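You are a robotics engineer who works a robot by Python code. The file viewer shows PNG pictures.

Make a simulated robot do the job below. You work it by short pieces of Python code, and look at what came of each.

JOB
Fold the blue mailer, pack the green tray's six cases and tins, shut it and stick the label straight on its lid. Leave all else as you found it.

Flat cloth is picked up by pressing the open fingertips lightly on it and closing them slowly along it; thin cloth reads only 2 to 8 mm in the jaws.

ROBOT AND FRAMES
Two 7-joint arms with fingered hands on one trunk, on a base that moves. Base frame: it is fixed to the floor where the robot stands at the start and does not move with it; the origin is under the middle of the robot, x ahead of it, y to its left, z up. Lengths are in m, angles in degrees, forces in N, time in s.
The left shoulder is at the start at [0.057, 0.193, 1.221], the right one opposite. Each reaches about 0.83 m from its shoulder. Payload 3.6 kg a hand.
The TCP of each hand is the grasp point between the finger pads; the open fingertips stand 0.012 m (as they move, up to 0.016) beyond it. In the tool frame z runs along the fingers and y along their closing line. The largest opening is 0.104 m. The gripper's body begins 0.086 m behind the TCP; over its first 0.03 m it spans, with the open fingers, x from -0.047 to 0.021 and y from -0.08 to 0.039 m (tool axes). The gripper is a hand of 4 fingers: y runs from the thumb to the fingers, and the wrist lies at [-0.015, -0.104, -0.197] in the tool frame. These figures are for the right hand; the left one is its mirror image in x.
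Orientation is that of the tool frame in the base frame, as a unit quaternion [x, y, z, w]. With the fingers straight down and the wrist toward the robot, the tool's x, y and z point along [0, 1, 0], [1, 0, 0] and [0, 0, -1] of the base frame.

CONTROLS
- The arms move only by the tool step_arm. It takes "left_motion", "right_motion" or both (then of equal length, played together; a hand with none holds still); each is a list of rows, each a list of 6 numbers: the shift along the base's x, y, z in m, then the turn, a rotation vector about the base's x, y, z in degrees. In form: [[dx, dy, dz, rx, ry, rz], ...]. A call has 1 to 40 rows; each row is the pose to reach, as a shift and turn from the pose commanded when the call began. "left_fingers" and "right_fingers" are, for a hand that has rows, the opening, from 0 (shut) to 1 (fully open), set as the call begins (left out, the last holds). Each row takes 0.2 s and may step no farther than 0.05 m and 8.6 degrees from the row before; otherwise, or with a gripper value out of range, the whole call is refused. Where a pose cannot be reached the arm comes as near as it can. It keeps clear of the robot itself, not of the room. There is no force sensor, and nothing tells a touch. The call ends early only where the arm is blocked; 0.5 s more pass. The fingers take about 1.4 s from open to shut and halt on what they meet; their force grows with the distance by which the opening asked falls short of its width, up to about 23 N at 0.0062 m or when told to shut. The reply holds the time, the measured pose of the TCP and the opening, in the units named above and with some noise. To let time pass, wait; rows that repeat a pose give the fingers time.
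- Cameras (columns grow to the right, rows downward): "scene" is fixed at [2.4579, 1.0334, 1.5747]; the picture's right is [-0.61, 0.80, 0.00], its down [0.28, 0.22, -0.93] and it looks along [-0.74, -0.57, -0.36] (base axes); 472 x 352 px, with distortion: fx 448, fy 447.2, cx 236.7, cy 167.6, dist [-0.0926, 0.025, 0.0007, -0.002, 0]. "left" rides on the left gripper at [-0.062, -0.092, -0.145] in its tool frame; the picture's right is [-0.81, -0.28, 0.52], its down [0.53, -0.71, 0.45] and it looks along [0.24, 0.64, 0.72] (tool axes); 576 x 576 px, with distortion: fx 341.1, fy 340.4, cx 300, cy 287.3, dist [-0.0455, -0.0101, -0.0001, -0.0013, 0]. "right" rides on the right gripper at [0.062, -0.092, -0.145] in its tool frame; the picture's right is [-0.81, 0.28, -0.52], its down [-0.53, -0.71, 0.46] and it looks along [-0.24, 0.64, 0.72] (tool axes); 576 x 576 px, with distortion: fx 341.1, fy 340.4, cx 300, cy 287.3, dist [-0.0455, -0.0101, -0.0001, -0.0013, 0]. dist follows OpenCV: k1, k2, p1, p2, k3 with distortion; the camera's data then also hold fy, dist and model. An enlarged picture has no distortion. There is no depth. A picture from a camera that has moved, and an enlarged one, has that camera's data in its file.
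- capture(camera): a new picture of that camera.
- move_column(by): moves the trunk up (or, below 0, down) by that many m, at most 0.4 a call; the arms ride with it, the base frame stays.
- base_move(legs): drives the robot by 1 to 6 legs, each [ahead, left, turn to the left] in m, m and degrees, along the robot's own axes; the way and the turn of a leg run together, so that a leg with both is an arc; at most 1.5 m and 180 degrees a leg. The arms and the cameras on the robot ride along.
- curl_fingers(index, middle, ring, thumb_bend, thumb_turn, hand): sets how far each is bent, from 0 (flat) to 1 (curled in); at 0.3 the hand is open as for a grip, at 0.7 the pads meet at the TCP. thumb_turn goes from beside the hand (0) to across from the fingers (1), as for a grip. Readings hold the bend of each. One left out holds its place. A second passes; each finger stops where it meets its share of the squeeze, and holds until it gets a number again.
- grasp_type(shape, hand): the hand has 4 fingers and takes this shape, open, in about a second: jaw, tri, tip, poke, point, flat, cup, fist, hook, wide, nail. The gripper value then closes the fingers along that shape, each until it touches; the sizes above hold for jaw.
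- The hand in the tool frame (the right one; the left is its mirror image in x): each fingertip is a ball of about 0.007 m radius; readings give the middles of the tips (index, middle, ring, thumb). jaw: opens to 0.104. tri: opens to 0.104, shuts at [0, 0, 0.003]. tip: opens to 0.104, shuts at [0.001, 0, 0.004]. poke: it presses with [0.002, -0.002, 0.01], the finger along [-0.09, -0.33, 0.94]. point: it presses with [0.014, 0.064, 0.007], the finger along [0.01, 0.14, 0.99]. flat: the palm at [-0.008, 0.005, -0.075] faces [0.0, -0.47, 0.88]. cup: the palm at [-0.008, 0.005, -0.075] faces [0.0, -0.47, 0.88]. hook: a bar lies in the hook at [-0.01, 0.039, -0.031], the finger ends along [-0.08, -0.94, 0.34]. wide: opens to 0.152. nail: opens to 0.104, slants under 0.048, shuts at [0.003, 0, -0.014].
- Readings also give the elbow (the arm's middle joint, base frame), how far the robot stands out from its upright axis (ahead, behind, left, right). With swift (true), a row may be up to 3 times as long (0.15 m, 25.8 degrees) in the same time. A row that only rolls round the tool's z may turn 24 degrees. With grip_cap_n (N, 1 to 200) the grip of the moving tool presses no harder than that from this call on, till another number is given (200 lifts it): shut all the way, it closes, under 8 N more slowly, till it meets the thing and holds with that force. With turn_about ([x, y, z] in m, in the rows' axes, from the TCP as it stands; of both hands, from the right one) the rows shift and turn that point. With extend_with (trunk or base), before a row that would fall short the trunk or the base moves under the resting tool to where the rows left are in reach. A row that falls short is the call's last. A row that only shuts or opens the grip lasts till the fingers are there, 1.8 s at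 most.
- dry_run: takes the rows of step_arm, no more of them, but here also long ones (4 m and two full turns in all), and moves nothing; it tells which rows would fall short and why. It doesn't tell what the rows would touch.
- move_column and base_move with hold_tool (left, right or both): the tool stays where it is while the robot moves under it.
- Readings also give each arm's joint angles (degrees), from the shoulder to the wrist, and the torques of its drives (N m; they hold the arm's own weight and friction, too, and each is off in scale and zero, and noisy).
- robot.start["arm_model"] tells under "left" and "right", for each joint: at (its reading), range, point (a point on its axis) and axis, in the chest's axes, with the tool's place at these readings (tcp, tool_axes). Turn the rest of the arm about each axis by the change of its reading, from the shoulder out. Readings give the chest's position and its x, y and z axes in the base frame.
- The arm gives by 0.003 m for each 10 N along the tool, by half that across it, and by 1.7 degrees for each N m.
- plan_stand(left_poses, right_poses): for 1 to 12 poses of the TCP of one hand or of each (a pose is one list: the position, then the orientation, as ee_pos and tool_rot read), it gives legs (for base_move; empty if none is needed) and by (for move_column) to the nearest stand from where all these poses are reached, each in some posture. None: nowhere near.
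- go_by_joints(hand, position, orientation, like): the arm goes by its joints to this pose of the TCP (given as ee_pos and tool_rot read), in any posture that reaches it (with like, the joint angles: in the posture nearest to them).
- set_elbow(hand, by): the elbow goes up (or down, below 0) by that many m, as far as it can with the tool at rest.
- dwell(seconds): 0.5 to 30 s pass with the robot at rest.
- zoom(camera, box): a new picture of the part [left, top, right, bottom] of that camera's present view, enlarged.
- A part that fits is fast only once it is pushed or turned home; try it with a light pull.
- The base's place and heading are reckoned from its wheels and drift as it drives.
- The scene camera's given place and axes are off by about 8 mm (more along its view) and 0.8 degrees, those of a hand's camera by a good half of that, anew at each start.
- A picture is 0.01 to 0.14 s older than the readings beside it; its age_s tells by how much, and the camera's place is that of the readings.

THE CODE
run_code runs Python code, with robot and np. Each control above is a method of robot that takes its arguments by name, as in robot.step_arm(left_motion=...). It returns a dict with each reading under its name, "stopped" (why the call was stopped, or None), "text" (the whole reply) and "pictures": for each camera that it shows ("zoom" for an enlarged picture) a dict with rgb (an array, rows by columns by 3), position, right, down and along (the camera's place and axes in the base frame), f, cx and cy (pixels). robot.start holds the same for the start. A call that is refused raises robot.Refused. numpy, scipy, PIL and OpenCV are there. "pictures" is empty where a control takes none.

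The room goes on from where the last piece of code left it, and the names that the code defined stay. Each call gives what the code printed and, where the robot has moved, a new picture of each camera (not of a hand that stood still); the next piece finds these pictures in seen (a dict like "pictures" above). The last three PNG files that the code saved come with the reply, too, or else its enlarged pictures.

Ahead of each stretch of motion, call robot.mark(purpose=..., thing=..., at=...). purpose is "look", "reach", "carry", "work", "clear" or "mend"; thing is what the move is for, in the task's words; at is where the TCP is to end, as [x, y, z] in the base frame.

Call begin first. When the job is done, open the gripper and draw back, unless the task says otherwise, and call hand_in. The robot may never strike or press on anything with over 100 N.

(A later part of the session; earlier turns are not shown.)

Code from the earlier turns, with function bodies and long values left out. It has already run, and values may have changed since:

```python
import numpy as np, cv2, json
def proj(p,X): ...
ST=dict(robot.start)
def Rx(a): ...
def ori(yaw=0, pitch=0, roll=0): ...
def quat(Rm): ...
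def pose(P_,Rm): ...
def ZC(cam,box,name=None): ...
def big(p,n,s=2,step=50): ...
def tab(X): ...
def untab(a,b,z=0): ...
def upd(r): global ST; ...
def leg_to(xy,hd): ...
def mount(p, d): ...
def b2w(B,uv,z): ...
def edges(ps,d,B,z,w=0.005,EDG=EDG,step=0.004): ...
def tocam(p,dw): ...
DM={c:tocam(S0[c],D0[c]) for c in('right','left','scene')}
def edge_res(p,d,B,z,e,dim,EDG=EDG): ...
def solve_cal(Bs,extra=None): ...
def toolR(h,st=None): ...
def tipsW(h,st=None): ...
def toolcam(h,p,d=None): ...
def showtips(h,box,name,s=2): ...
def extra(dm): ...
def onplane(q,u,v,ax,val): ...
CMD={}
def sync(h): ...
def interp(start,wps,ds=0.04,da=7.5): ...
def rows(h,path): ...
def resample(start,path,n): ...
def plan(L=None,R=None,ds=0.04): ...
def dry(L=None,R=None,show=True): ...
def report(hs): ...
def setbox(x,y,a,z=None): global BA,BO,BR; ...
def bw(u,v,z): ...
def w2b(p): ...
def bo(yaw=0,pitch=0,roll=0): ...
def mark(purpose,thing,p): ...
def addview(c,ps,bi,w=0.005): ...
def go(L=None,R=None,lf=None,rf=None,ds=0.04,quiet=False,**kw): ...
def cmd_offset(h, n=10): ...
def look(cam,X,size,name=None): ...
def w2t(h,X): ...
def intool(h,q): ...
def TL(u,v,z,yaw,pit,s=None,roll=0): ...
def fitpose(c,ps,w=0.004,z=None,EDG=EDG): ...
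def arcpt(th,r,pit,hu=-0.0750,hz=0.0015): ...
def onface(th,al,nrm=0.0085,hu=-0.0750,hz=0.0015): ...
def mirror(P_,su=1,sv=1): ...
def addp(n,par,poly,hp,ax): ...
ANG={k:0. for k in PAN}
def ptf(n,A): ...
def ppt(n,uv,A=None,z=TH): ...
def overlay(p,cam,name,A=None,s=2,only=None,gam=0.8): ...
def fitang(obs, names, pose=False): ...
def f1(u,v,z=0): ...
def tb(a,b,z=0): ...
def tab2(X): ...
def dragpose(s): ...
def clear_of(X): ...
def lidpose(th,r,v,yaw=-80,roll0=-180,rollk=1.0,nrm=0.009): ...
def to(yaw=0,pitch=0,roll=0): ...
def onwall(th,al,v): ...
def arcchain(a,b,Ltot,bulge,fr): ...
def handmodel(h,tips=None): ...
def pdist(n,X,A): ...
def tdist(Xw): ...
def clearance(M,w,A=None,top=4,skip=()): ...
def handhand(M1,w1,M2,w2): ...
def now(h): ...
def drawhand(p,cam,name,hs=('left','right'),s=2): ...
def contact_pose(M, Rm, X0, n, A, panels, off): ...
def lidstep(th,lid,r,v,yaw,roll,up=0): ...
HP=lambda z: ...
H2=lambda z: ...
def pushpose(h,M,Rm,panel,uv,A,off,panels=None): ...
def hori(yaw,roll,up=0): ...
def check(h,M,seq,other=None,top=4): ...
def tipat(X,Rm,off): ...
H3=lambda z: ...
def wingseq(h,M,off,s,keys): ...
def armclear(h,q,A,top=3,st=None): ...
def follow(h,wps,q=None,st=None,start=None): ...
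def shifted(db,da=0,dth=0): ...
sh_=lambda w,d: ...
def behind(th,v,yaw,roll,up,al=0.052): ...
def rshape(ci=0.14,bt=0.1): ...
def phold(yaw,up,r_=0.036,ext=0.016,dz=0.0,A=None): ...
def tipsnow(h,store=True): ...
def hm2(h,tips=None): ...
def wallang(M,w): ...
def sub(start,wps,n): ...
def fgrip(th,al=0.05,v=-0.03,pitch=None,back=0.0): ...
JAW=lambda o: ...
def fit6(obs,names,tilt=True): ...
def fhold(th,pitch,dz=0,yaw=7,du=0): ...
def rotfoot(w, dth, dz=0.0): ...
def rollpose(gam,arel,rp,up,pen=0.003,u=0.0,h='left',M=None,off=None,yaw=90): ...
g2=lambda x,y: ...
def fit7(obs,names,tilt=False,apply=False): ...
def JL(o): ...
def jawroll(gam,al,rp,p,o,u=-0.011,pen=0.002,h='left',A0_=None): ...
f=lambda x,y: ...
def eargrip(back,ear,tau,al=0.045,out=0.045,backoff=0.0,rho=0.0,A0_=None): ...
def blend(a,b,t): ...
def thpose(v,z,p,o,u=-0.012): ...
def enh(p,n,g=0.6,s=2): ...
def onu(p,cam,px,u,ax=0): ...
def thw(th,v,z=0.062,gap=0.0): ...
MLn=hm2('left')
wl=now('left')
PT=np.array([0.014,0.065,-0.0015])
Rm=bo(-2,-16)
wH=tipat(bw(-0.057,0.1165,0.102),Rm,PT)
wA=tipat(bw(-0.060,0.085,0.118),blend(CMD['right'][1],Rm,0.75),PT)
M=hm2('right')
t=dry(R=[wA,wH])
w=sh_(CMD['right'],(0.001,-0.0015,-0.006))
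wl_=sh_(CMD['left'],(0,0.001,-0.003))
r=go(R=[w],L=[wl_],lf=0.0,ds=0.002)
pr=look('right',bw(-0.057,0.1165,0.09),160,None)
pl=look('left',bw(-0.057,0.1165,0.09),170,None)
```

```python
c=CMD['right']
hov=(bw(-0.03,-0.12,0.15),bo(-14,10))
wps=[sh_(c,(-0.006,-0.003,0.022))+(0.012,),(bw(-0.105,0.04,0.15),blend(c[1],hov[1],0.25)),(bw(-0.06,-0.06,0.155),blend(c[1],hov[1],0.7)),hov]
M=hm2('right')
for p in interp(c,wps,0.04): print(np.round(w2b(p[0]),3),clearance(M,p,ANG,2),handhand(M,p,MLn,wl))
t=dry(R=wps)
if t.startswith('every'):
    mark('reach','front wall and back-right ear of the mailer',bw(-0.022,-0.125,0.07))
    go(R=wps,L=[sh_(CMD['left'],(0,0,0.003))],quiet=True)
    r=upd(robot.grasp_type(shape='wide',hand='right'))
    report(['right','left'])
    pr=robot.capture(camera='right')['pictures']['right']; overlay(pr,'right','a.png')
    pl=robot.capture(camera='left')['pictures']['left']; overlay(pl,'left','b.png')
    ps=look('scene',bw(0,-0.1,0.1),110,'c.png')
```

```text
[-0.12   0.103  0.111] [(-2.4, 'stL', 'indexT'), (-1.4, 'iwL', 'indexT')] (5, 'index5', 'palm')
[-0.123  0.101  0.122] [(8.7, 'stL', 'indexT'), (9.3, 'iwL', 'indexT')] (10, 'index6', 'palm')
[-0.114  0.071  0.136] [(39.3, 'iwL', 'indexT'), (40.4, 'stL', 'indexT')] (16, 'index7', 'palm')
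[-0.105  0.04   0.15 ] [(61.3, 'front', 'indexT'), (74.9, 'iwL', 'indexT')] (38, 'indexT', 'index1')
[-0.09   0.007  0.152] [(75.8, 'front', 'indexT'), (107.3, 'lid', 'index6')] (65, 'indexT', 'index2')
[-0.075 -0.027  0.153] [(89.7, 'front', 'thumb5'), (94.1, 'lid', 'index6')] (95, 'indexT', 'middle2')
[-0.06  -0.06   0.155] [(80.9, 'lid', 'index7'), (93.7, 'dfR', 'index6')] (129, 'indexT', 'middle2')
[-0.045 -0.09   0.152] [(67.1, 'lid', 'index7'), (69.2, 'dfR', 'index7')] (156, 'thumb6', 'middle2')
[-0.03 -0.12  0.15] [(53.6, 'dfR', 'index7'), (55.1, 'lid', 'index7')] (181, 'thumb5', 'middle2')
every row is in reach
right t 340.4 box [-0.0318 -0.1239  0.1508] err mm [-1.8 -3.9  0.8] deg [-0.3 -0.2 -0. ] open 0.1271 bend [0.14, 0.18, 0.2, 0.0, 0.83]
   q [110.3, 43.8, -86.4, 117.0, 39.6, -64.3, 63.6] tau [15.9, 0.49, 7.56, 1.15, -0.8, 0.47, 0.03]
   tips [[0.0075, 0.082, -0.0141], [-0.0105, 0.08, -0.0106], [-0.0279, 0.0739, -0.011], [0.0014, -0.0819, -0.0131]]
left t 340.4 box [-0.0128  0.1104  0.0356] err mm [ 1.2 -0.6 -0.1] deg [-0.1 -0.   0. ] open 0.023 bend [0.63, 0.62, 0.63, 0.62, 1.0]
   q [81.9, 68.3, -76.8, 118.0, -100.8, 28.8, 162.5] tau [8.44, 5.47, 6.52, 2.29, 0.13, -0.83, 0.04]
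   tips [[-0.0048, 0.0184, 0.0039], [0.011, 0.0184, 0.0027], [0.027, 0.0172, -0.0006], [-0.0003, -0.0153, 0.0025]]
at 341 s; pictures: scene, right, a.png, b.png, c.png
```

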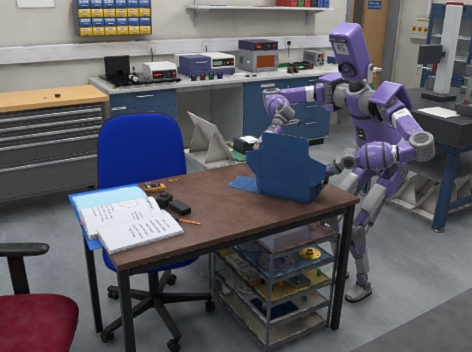

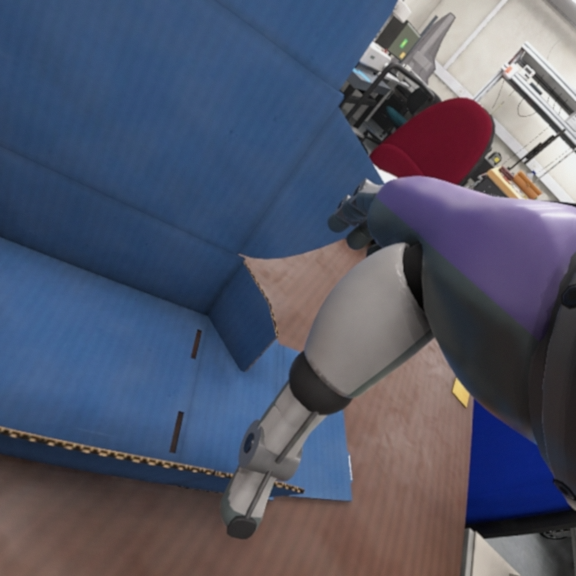

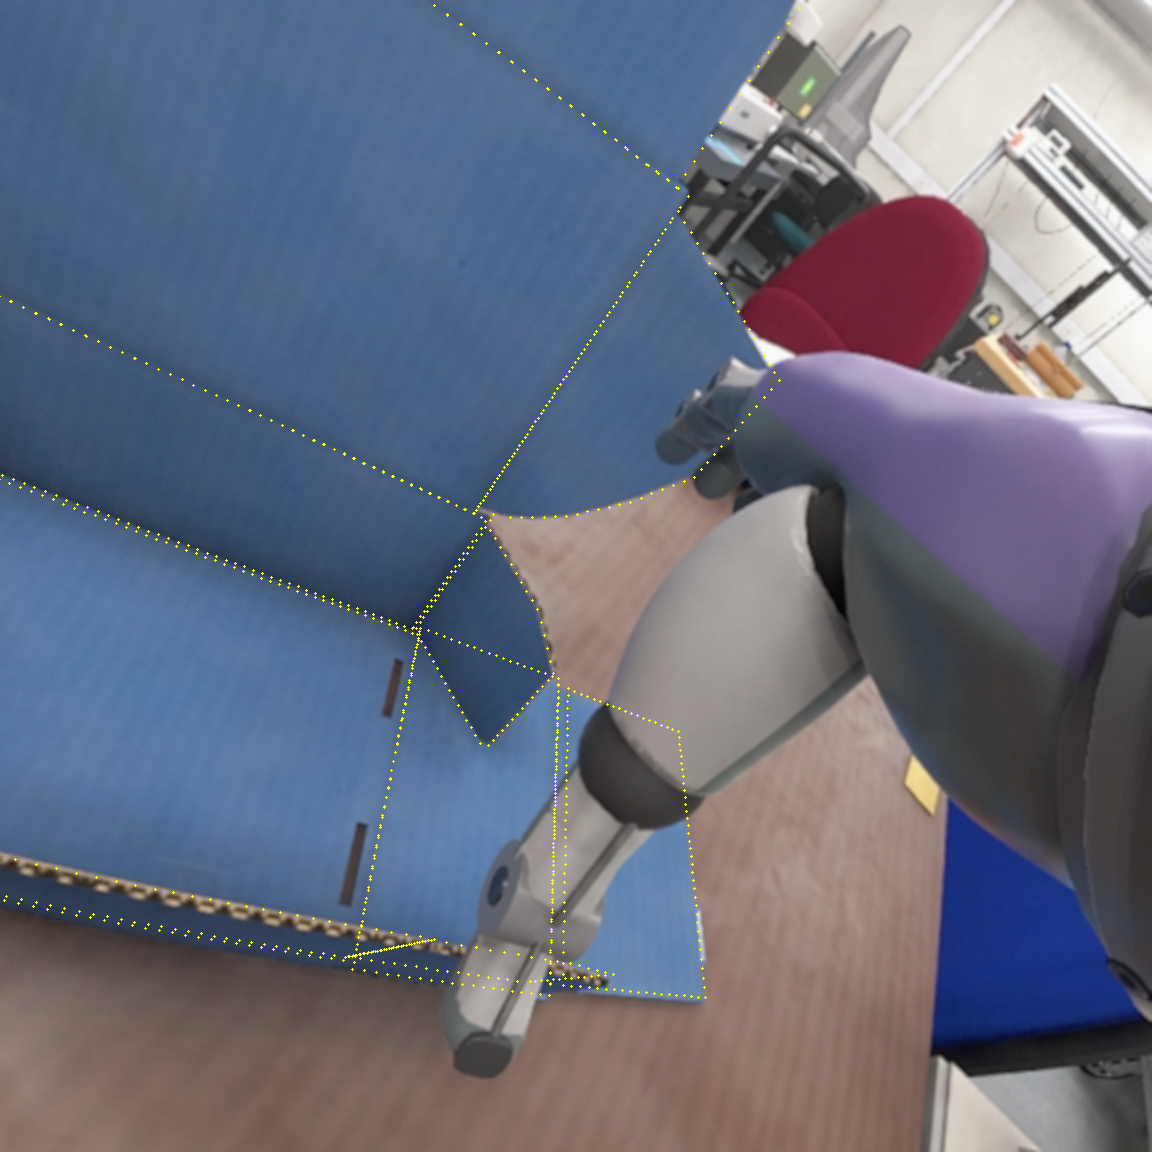

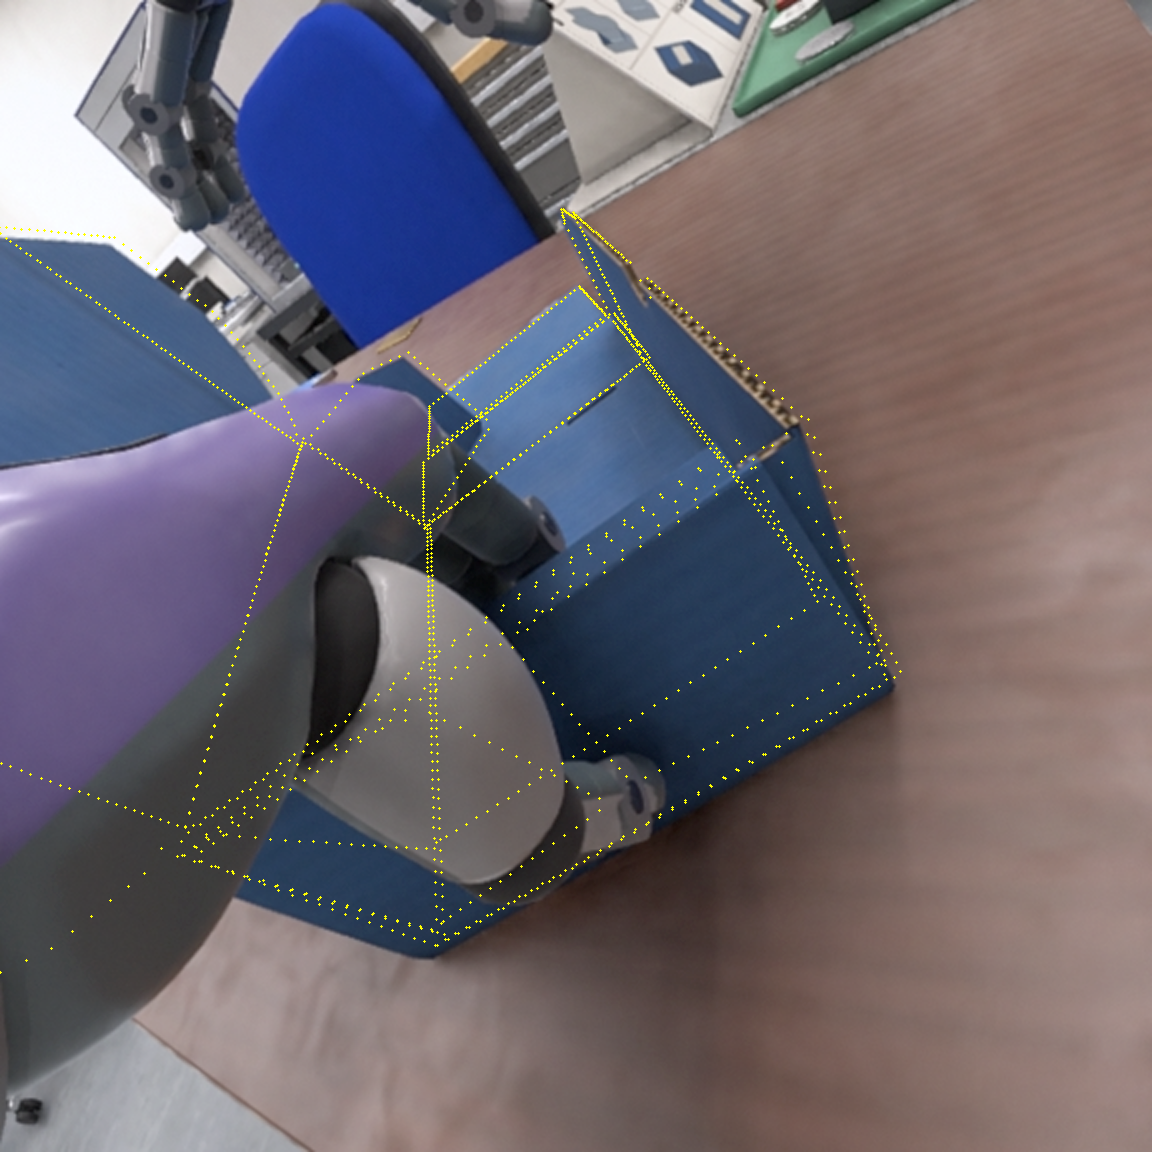

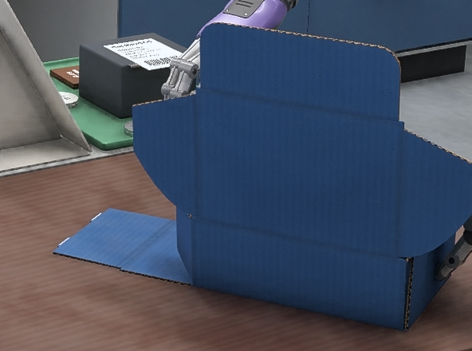

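```python
WD=np.array([[0.0075,0.084,-0.0145],[-0.0105,0.085,-0.0125],[-0.028,0.083,-0.016],[0.001,-0.084,-0.0135]])
M=hm2('right',WD); Rm=bo(-12,9)
def spread(du=0,dz=0): 
    return tipat(bw(0.060+du,-0.1345,0.0895+dz),Rm,np.array([-0.0015,0.0845,-0.0135]))
for du in(0.004,0,-0.004):
    w=spread(du); print(du,np.round(w2b(w[0]+WD@Rm.T),3).tolist(),clearance(M,w,ANG,5))
w=spread(-0.001); wa=spread(-0.004,0.03)
t=dry(R=[wa,w])
if t.startswith('every'):
    go(R=[wa,w+(0.012,)],ds=0.025)
    print(np.round(w2b(tipsW('right')),4).tolist(),clearance(hm2('right'),now('right'),ANG,4))
    pr=robot.capture(camera='right')['pictures']['right']; overlay(pr,'right','a.png')
    pl=look('left',bw(-0.02,-0.12,0.08),200,None); enh(pl,'b.png')
    pz=look('right',bw(0.058,-0.135,0.085),110,None); enh(pz,'c.png')
```

```text
0.004 [[0.065, -0.126, 0.09], [0.063, -0.143, 0.089], [0.057, -0.16, 0.092], [-0.098, -0.097, 0.063]] [(-3.3, 'front', 'thumb5'), (2.3, 'ebR', 'indexT'), (9.6, 'efR', 'thumb6'), (12.9, 'dfR', 'indexT'), (16.0, 'back', 'indexT')]
0 [[0.061, -0.126, 0.09], [0.059, -0.143, 0.089], [0.053, -0.16, 0.092], [-0.102, -0.097, 0.063]] [(-1.5, 'front', 'thumb5'), (2.2, 'ebR', 'middleT'), (10.7, 'efR', 'thumb5'), (16.9, 'dfR', 'indexT'), (19.3, 'back', 'indexT')]
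-0.004 [[0.057, -0.126, 0.09], [0.055, -0.143, 0.089], [0.049, -0.16, 0.092], [-0.106, -0.097, 0.063]] [(0.8, 'ebR', 'middleT'), (1.5, 'front', 'thumb5'), (12.1, 'efR', 'thumb5'), (20.9, 'dfR', 'indexT'), (22.9, 'back', 'indexT')]
every row is in reach
right t 342.3 box [-0.0213 -0.1165  0.0704] err mm [-1.  -0.4  7.5] deg [0.2 0.6 0.3] open 0.1515 bend [0.14, 0.16, 0.13, 0.0, 1.0]
   q [102.6, 39.9, -90.2, 109.1, 32.2, -56.9, 63.5] tau [10.15, -0.05, 2.61, -0.31, -0.44, 0.27, -0.01]
   tips [[0.0073, 0.0832, -0.0145], [-0.0114, 0.0827, -0.0132], [-0.0285, 0.0823, -0.0166], [-0.0009, -0.0834, -0.0159]]
[[0.0587, -0.1257, 0.0968], [0.0546, -0.144, 0.0955], [0.0503, -0.1605, 0.0987], [-0.1045, -0.1002, 0.074]] [(5.0, 'front', 'thumb6'), (7.4, 'ebR', 'middleT'), (12.7, 'efR', 'thumb6'), (20.0, 'dfR', 'indexT')]
at 342 s; pictures: scene, right, a.png, b.png, c.png
```

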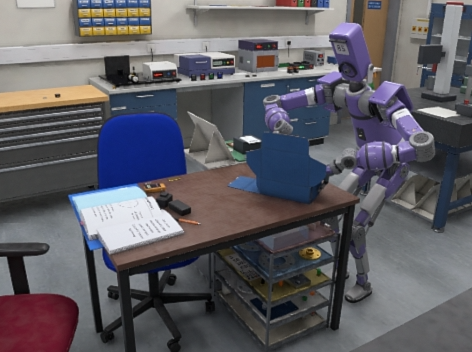

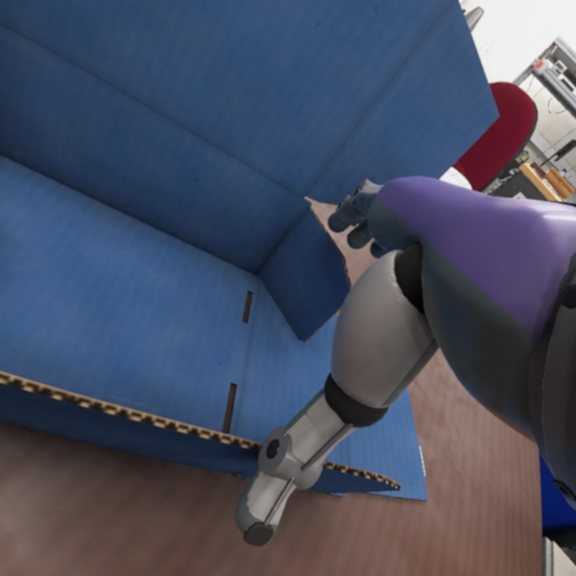

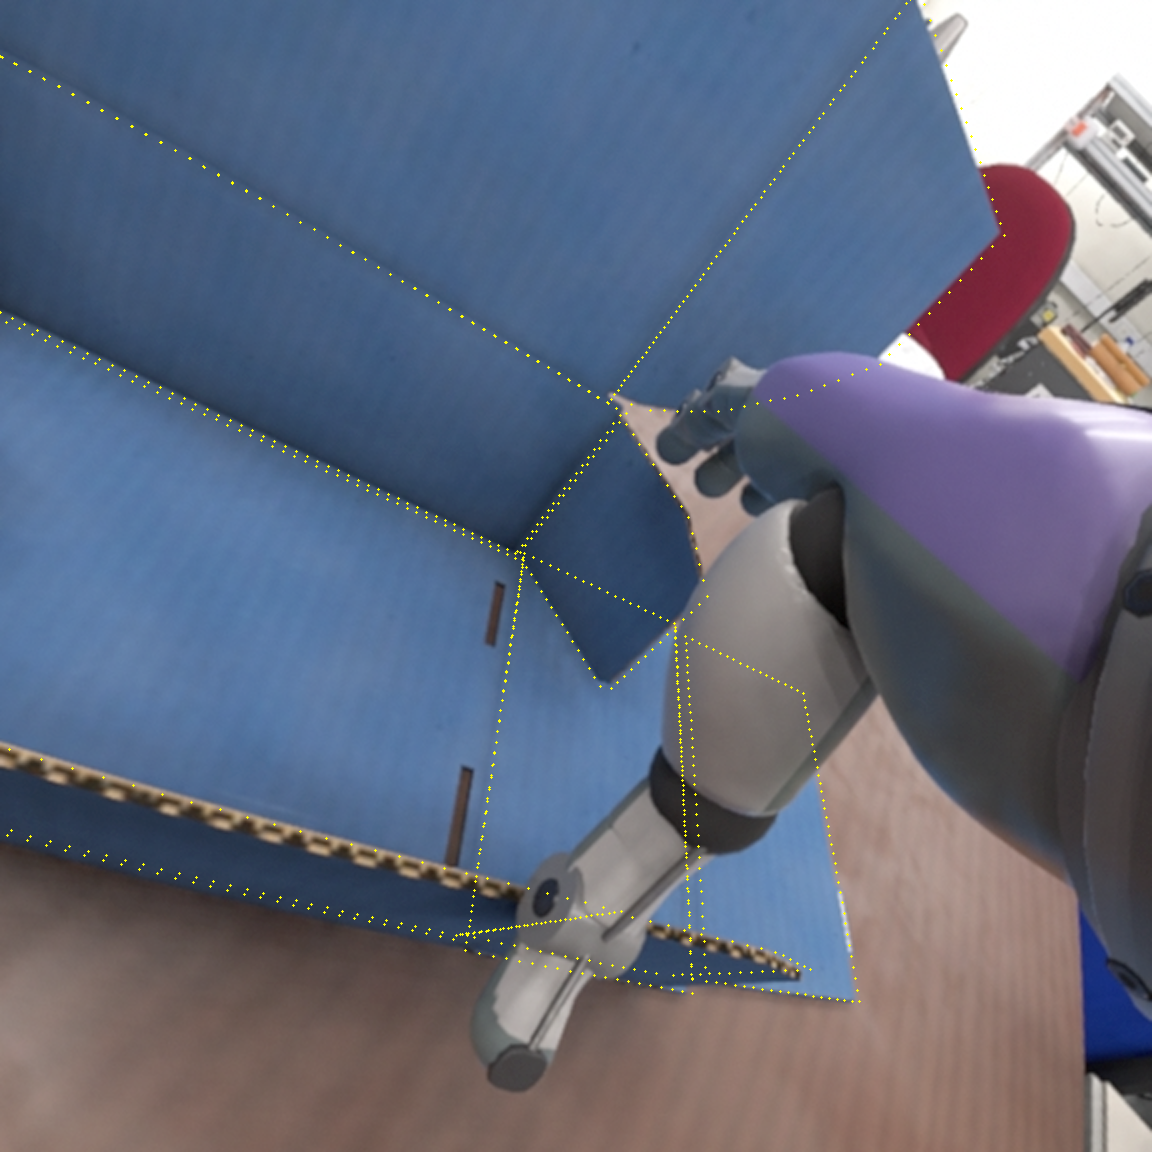

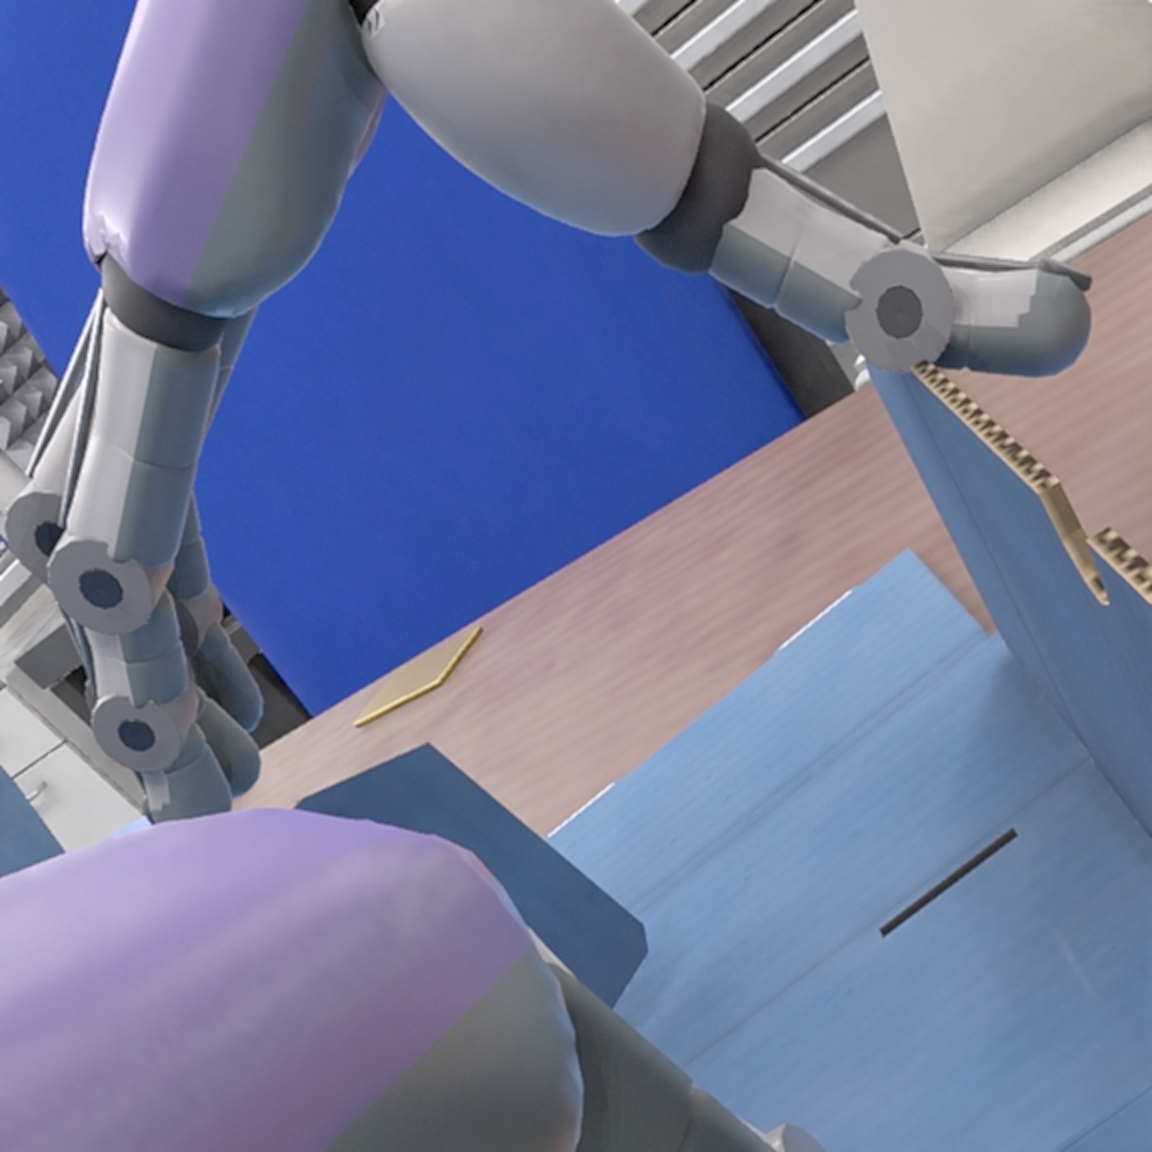

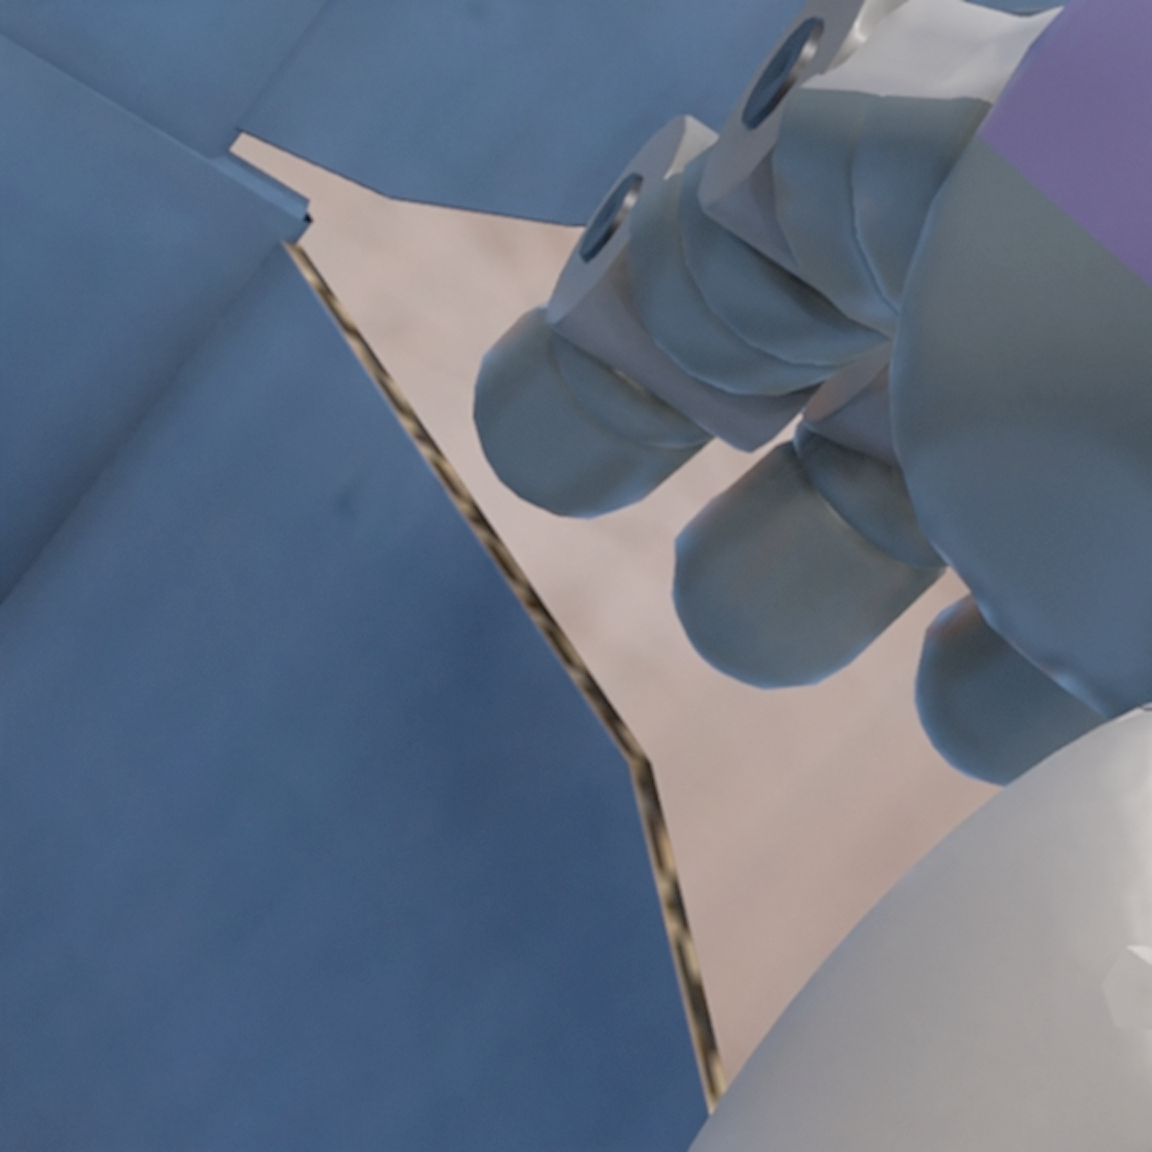

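```python
mark('mend','front wall and back-right ear of the mailer',bw(-0.025,-0.12,0.08))
w=(sh_(CMD['right'],(-0.005,-0.002,0.021))[0],bo(-14,6))
go(R=[w],rf=0.87,ds=0.008)
print(np.round(w2b(tipsW('right')),4).tolist(),clearance(hm2('right'),now('right'),ANG,4))
pl=look('left',bw(-0.02,-0.12,0.09),200,None); enh(pl,'b.png')
pr=robot.capture(camera='right')['pictures']['right']; overlay(pr,'right','a.png')
```

```text
right t 343.4 box [-0.0254 -0.1196  0.0817] err mm [-0.1 -1.4 -2.2] deg [-0.1  0.  -0.1] open 0.1361 bend [0.22, 0.22, 0.2, 0.0, 1.0]
   q [104.5, 39.9, -89.0, 110.0, 36.5, -61.1, 63.3] tau [16.16, 0.37, 7.48, 1.78, -0.77, 0.39, 0.06]
   tips [[0.0062, 0.0719, -0.0061], [-0.0104, 0.0726, -0.0051], [-0.0271, 0.0738, -0.0094], [-0.0001, -0.0761, -0.0077]]
[[0.0449, -0.1308, 0.0953], [0.0416, -0.1471, 0.0944], [0.0383, -0.1635, 0.0988], [-0.0996, -0.101, 0.0814]] [(4.2, 'front', 'thumbT'), (6.8, 'ebR', 'middleT'), (11.4, 'efR', 'thumbT'), (32.1, 'dfR', 'index7')]
at 343 s; pictures: scene, right, b.png, a.png
```

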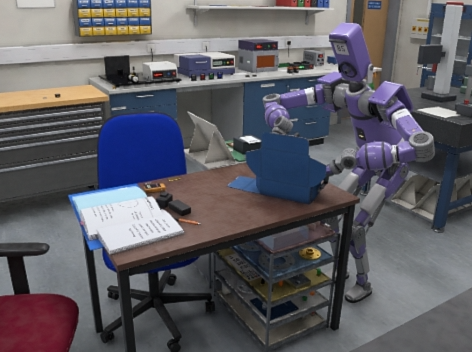

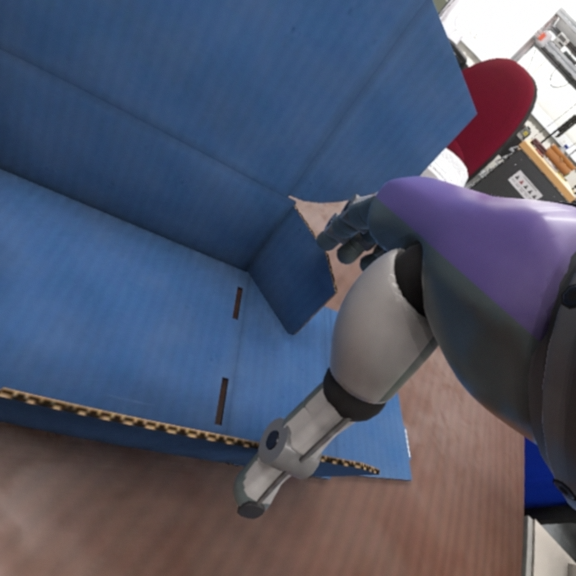

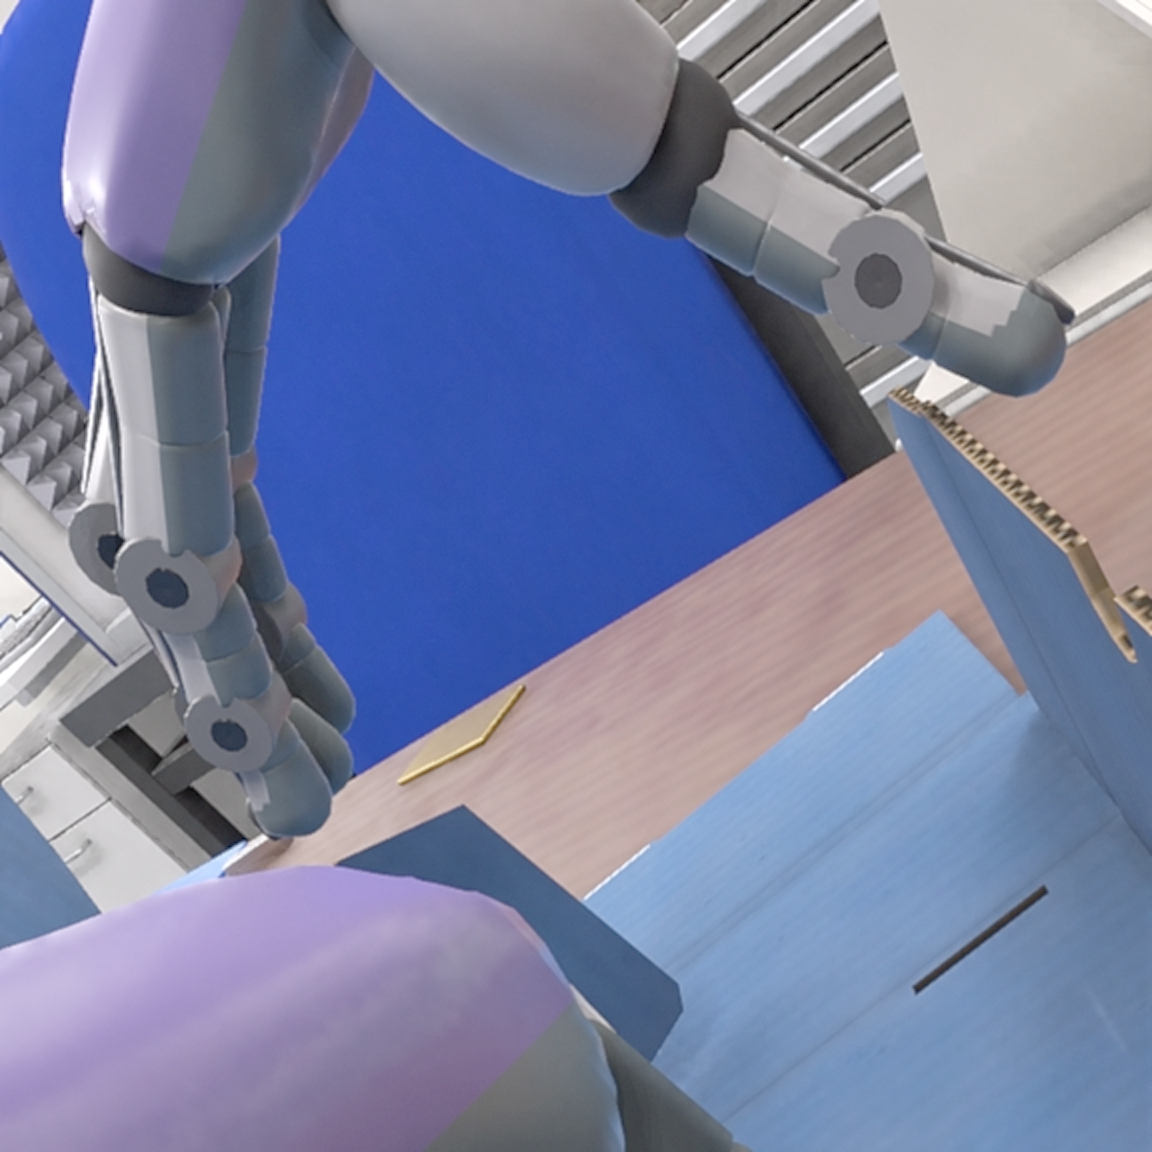

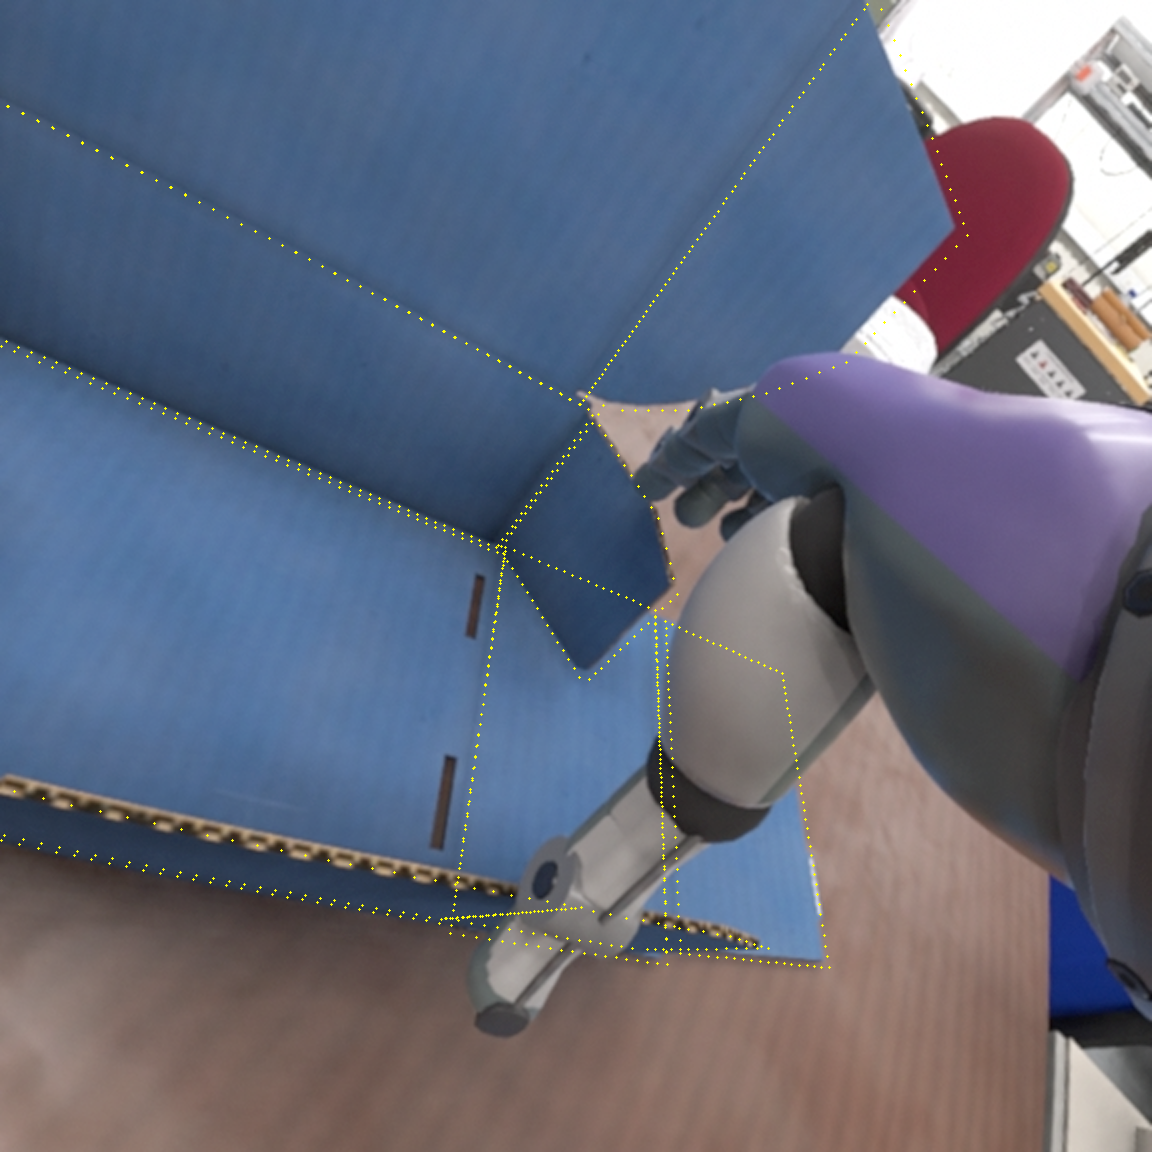

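```python
obs=[(pr,'right','efR',(-0.14,-0.1878),f(760,946)),(pr,'right','iwR',(-0.0712,-0.2857),f(824,961)),(pr,'right','back',(0.157,-0.1153),f(590,402)),(pr,'right','ebR',(0.14,-0.1878),f(670,582)),(pr,'right','ebR',(0.081,-0.186),f(585,668)),(pr,'right','dfR',(0.275,-0.1794),f(956,226)),(pr,'right','base',(0.0406,-0.112,0.003),f(475,606)),(pr,'right','base',(-0.0406,-0.112,0.003),f(444,803)),(pl,'left','ebR',(0.14,-0.1878),f(464,806)),(pl,'left','base',(-0.0406,-0.112,0.003),f(981,939)),(pl,'left','iwR',(-0.0712,-0.2857),f(941,610))]
fit7(obs,['front','back','ebR'],apply=True)
C2=ppt('ebR',[(0.152,-0.163),(0.14,-0.1878)],z=0.0015); print(np.round(C2,4), np.round(w2b(tipsW('right')),4))
T=np.array(ST['right_fingertips']); Rm=bo(-16.5,4)
val=(T[0]+T[1])/2
n_=np.array([np.cos(np.radians(ANG['ebR'])),-np.sin(np.radians(ANG['ebR'])),0]); e_=np.array([n_[1],-n_[0],0])
X=C2[0]+e_*0.004+np.array([0,0,0.003])
w=tipat(bw(*X),Rm,val); print(np.round(w2b(w[0]+T@Rm.T),4).tolist(),clearance(hm2('right'),w,ANG,4))
```

```text
{'front': 81.1, 'back': 83.2, 'ebR': 53.1} pose [1.5 2.9 0.5] res [1, 0, -1, -2, 0, 1, 3, 1, -1, 0, 0, -1, 0, -2, 0, -2, -1, -5, 1, 1, 1, 3]
table [0.2411 0.4331 0.    ] 34.8
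[[ 0.0468 -0.1439  0.0818]
 [ 0.0257 -0.1588  0.0722]] [[ 0.0422 -0.134   0.0953]
 [ 0.0388 -0.1503  0.0944]
 [ 0.0353 -0.1666  0.0988]
 [-0.102  -0.1031  0.0814]]
[[0.0456, -0.1383, 0.0852], [0.0416, -0.1544, 0.0843], [0.0377, -0.1707, 0.0887], [-0.0979, -0.1023, 0.0765]] [(-1.9, 'ebR', 'indexT'), (-0.7, 'front', 'thumb6'), (7.6, 'efR', 'thumb6'), (29.8, 'dfR', 'index7')]
at 343 s; pictures: none, as the robot has not moved
```

```python
w=sh_(w,(-0.002,0,0.001))
mark('work','front and back walls of the mailer',w[0])
wl_=sh_(CMD['left'],(0,-0.005,0.001))
go(R=[w],L=[wl_],lf=0.35,ds=0.004,quiet=True)
print(np.round(w2b(tipsW('right')),4).tolist(),ST['right_bend'],np.round(BR.T@(np.array(ST['right_ee_pos'])-CMD['right'][0])*1000,1))
r=go(R=[sh_(w,(0,0.001,0.0005))],rf=0.71,ds=0.0004,grip_cap_n=9)
print(np.round(w2b(tipsW('right')),4).tolist(),np.round(w2b(tipsW('left')),4).tolist(),ST['left_opening'])
pl=look('left',bw(-0.02,-0.12,0.09),200,None); enh(pl,'b.png')
pr=robot.capture(camera='right')['pictures']['right']; overlay(pr,'right','a.png',dict(ANG,front=90,back=90))
pl2=robot.capture(camera='left')['pictures']['left']; overlay(pl2,'left','c.png',dict(ANG,front=90,back=90))
```

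```text
[[0.0463, -0.138, 0.0875], [0.0402, -0.1534, 0.0861], [0.0362, -0.1697, 0.0904], [-0.0969, -0.1021, 0.0776]] [0.22, 0.22, 0.2, 0.0, 1.0] [0.7 1.2 0.5]
right t 346.4 box [-0.0248 -0.123   0.0759] err mm [ 1.7 -0.   0.3] deg [ 0.1 -0.3 -0.2] open 0.108 bend [0.3, 0.29, 0.29, 0.35, 0.97]
   q [104.6, 38.3, -90.1, 107.5, 37.4, -61.7, 64.6] tau [16.22, 0.42, 7.43, 1.52, -0.64, 0.4, 0.03]
   tips [[0.0062, 0.0603, 0.0025], [-0.0109, 0.0605, 0.0022], [-0.027, 0.0607, -0.0007], [0.0004, -0.0618, 0.0012]]
[[0.0347, -0.1343, 0.0779], [0.03, -0.1508, 0.0782], [0.0254, -0.1662, 0.081], [-0.0837, -0.1049, 0.0701]] [[-0.0206, 0.0787, 0.039], [-0.0032, 0.0777, 0.0382], [0.0126, 0.0777, 0.0431], [-0.0115, 0.1295, 0.0294]] 0.0369
at 346 s; pictures: scene, right, left, b.png, a.png, c.png
```

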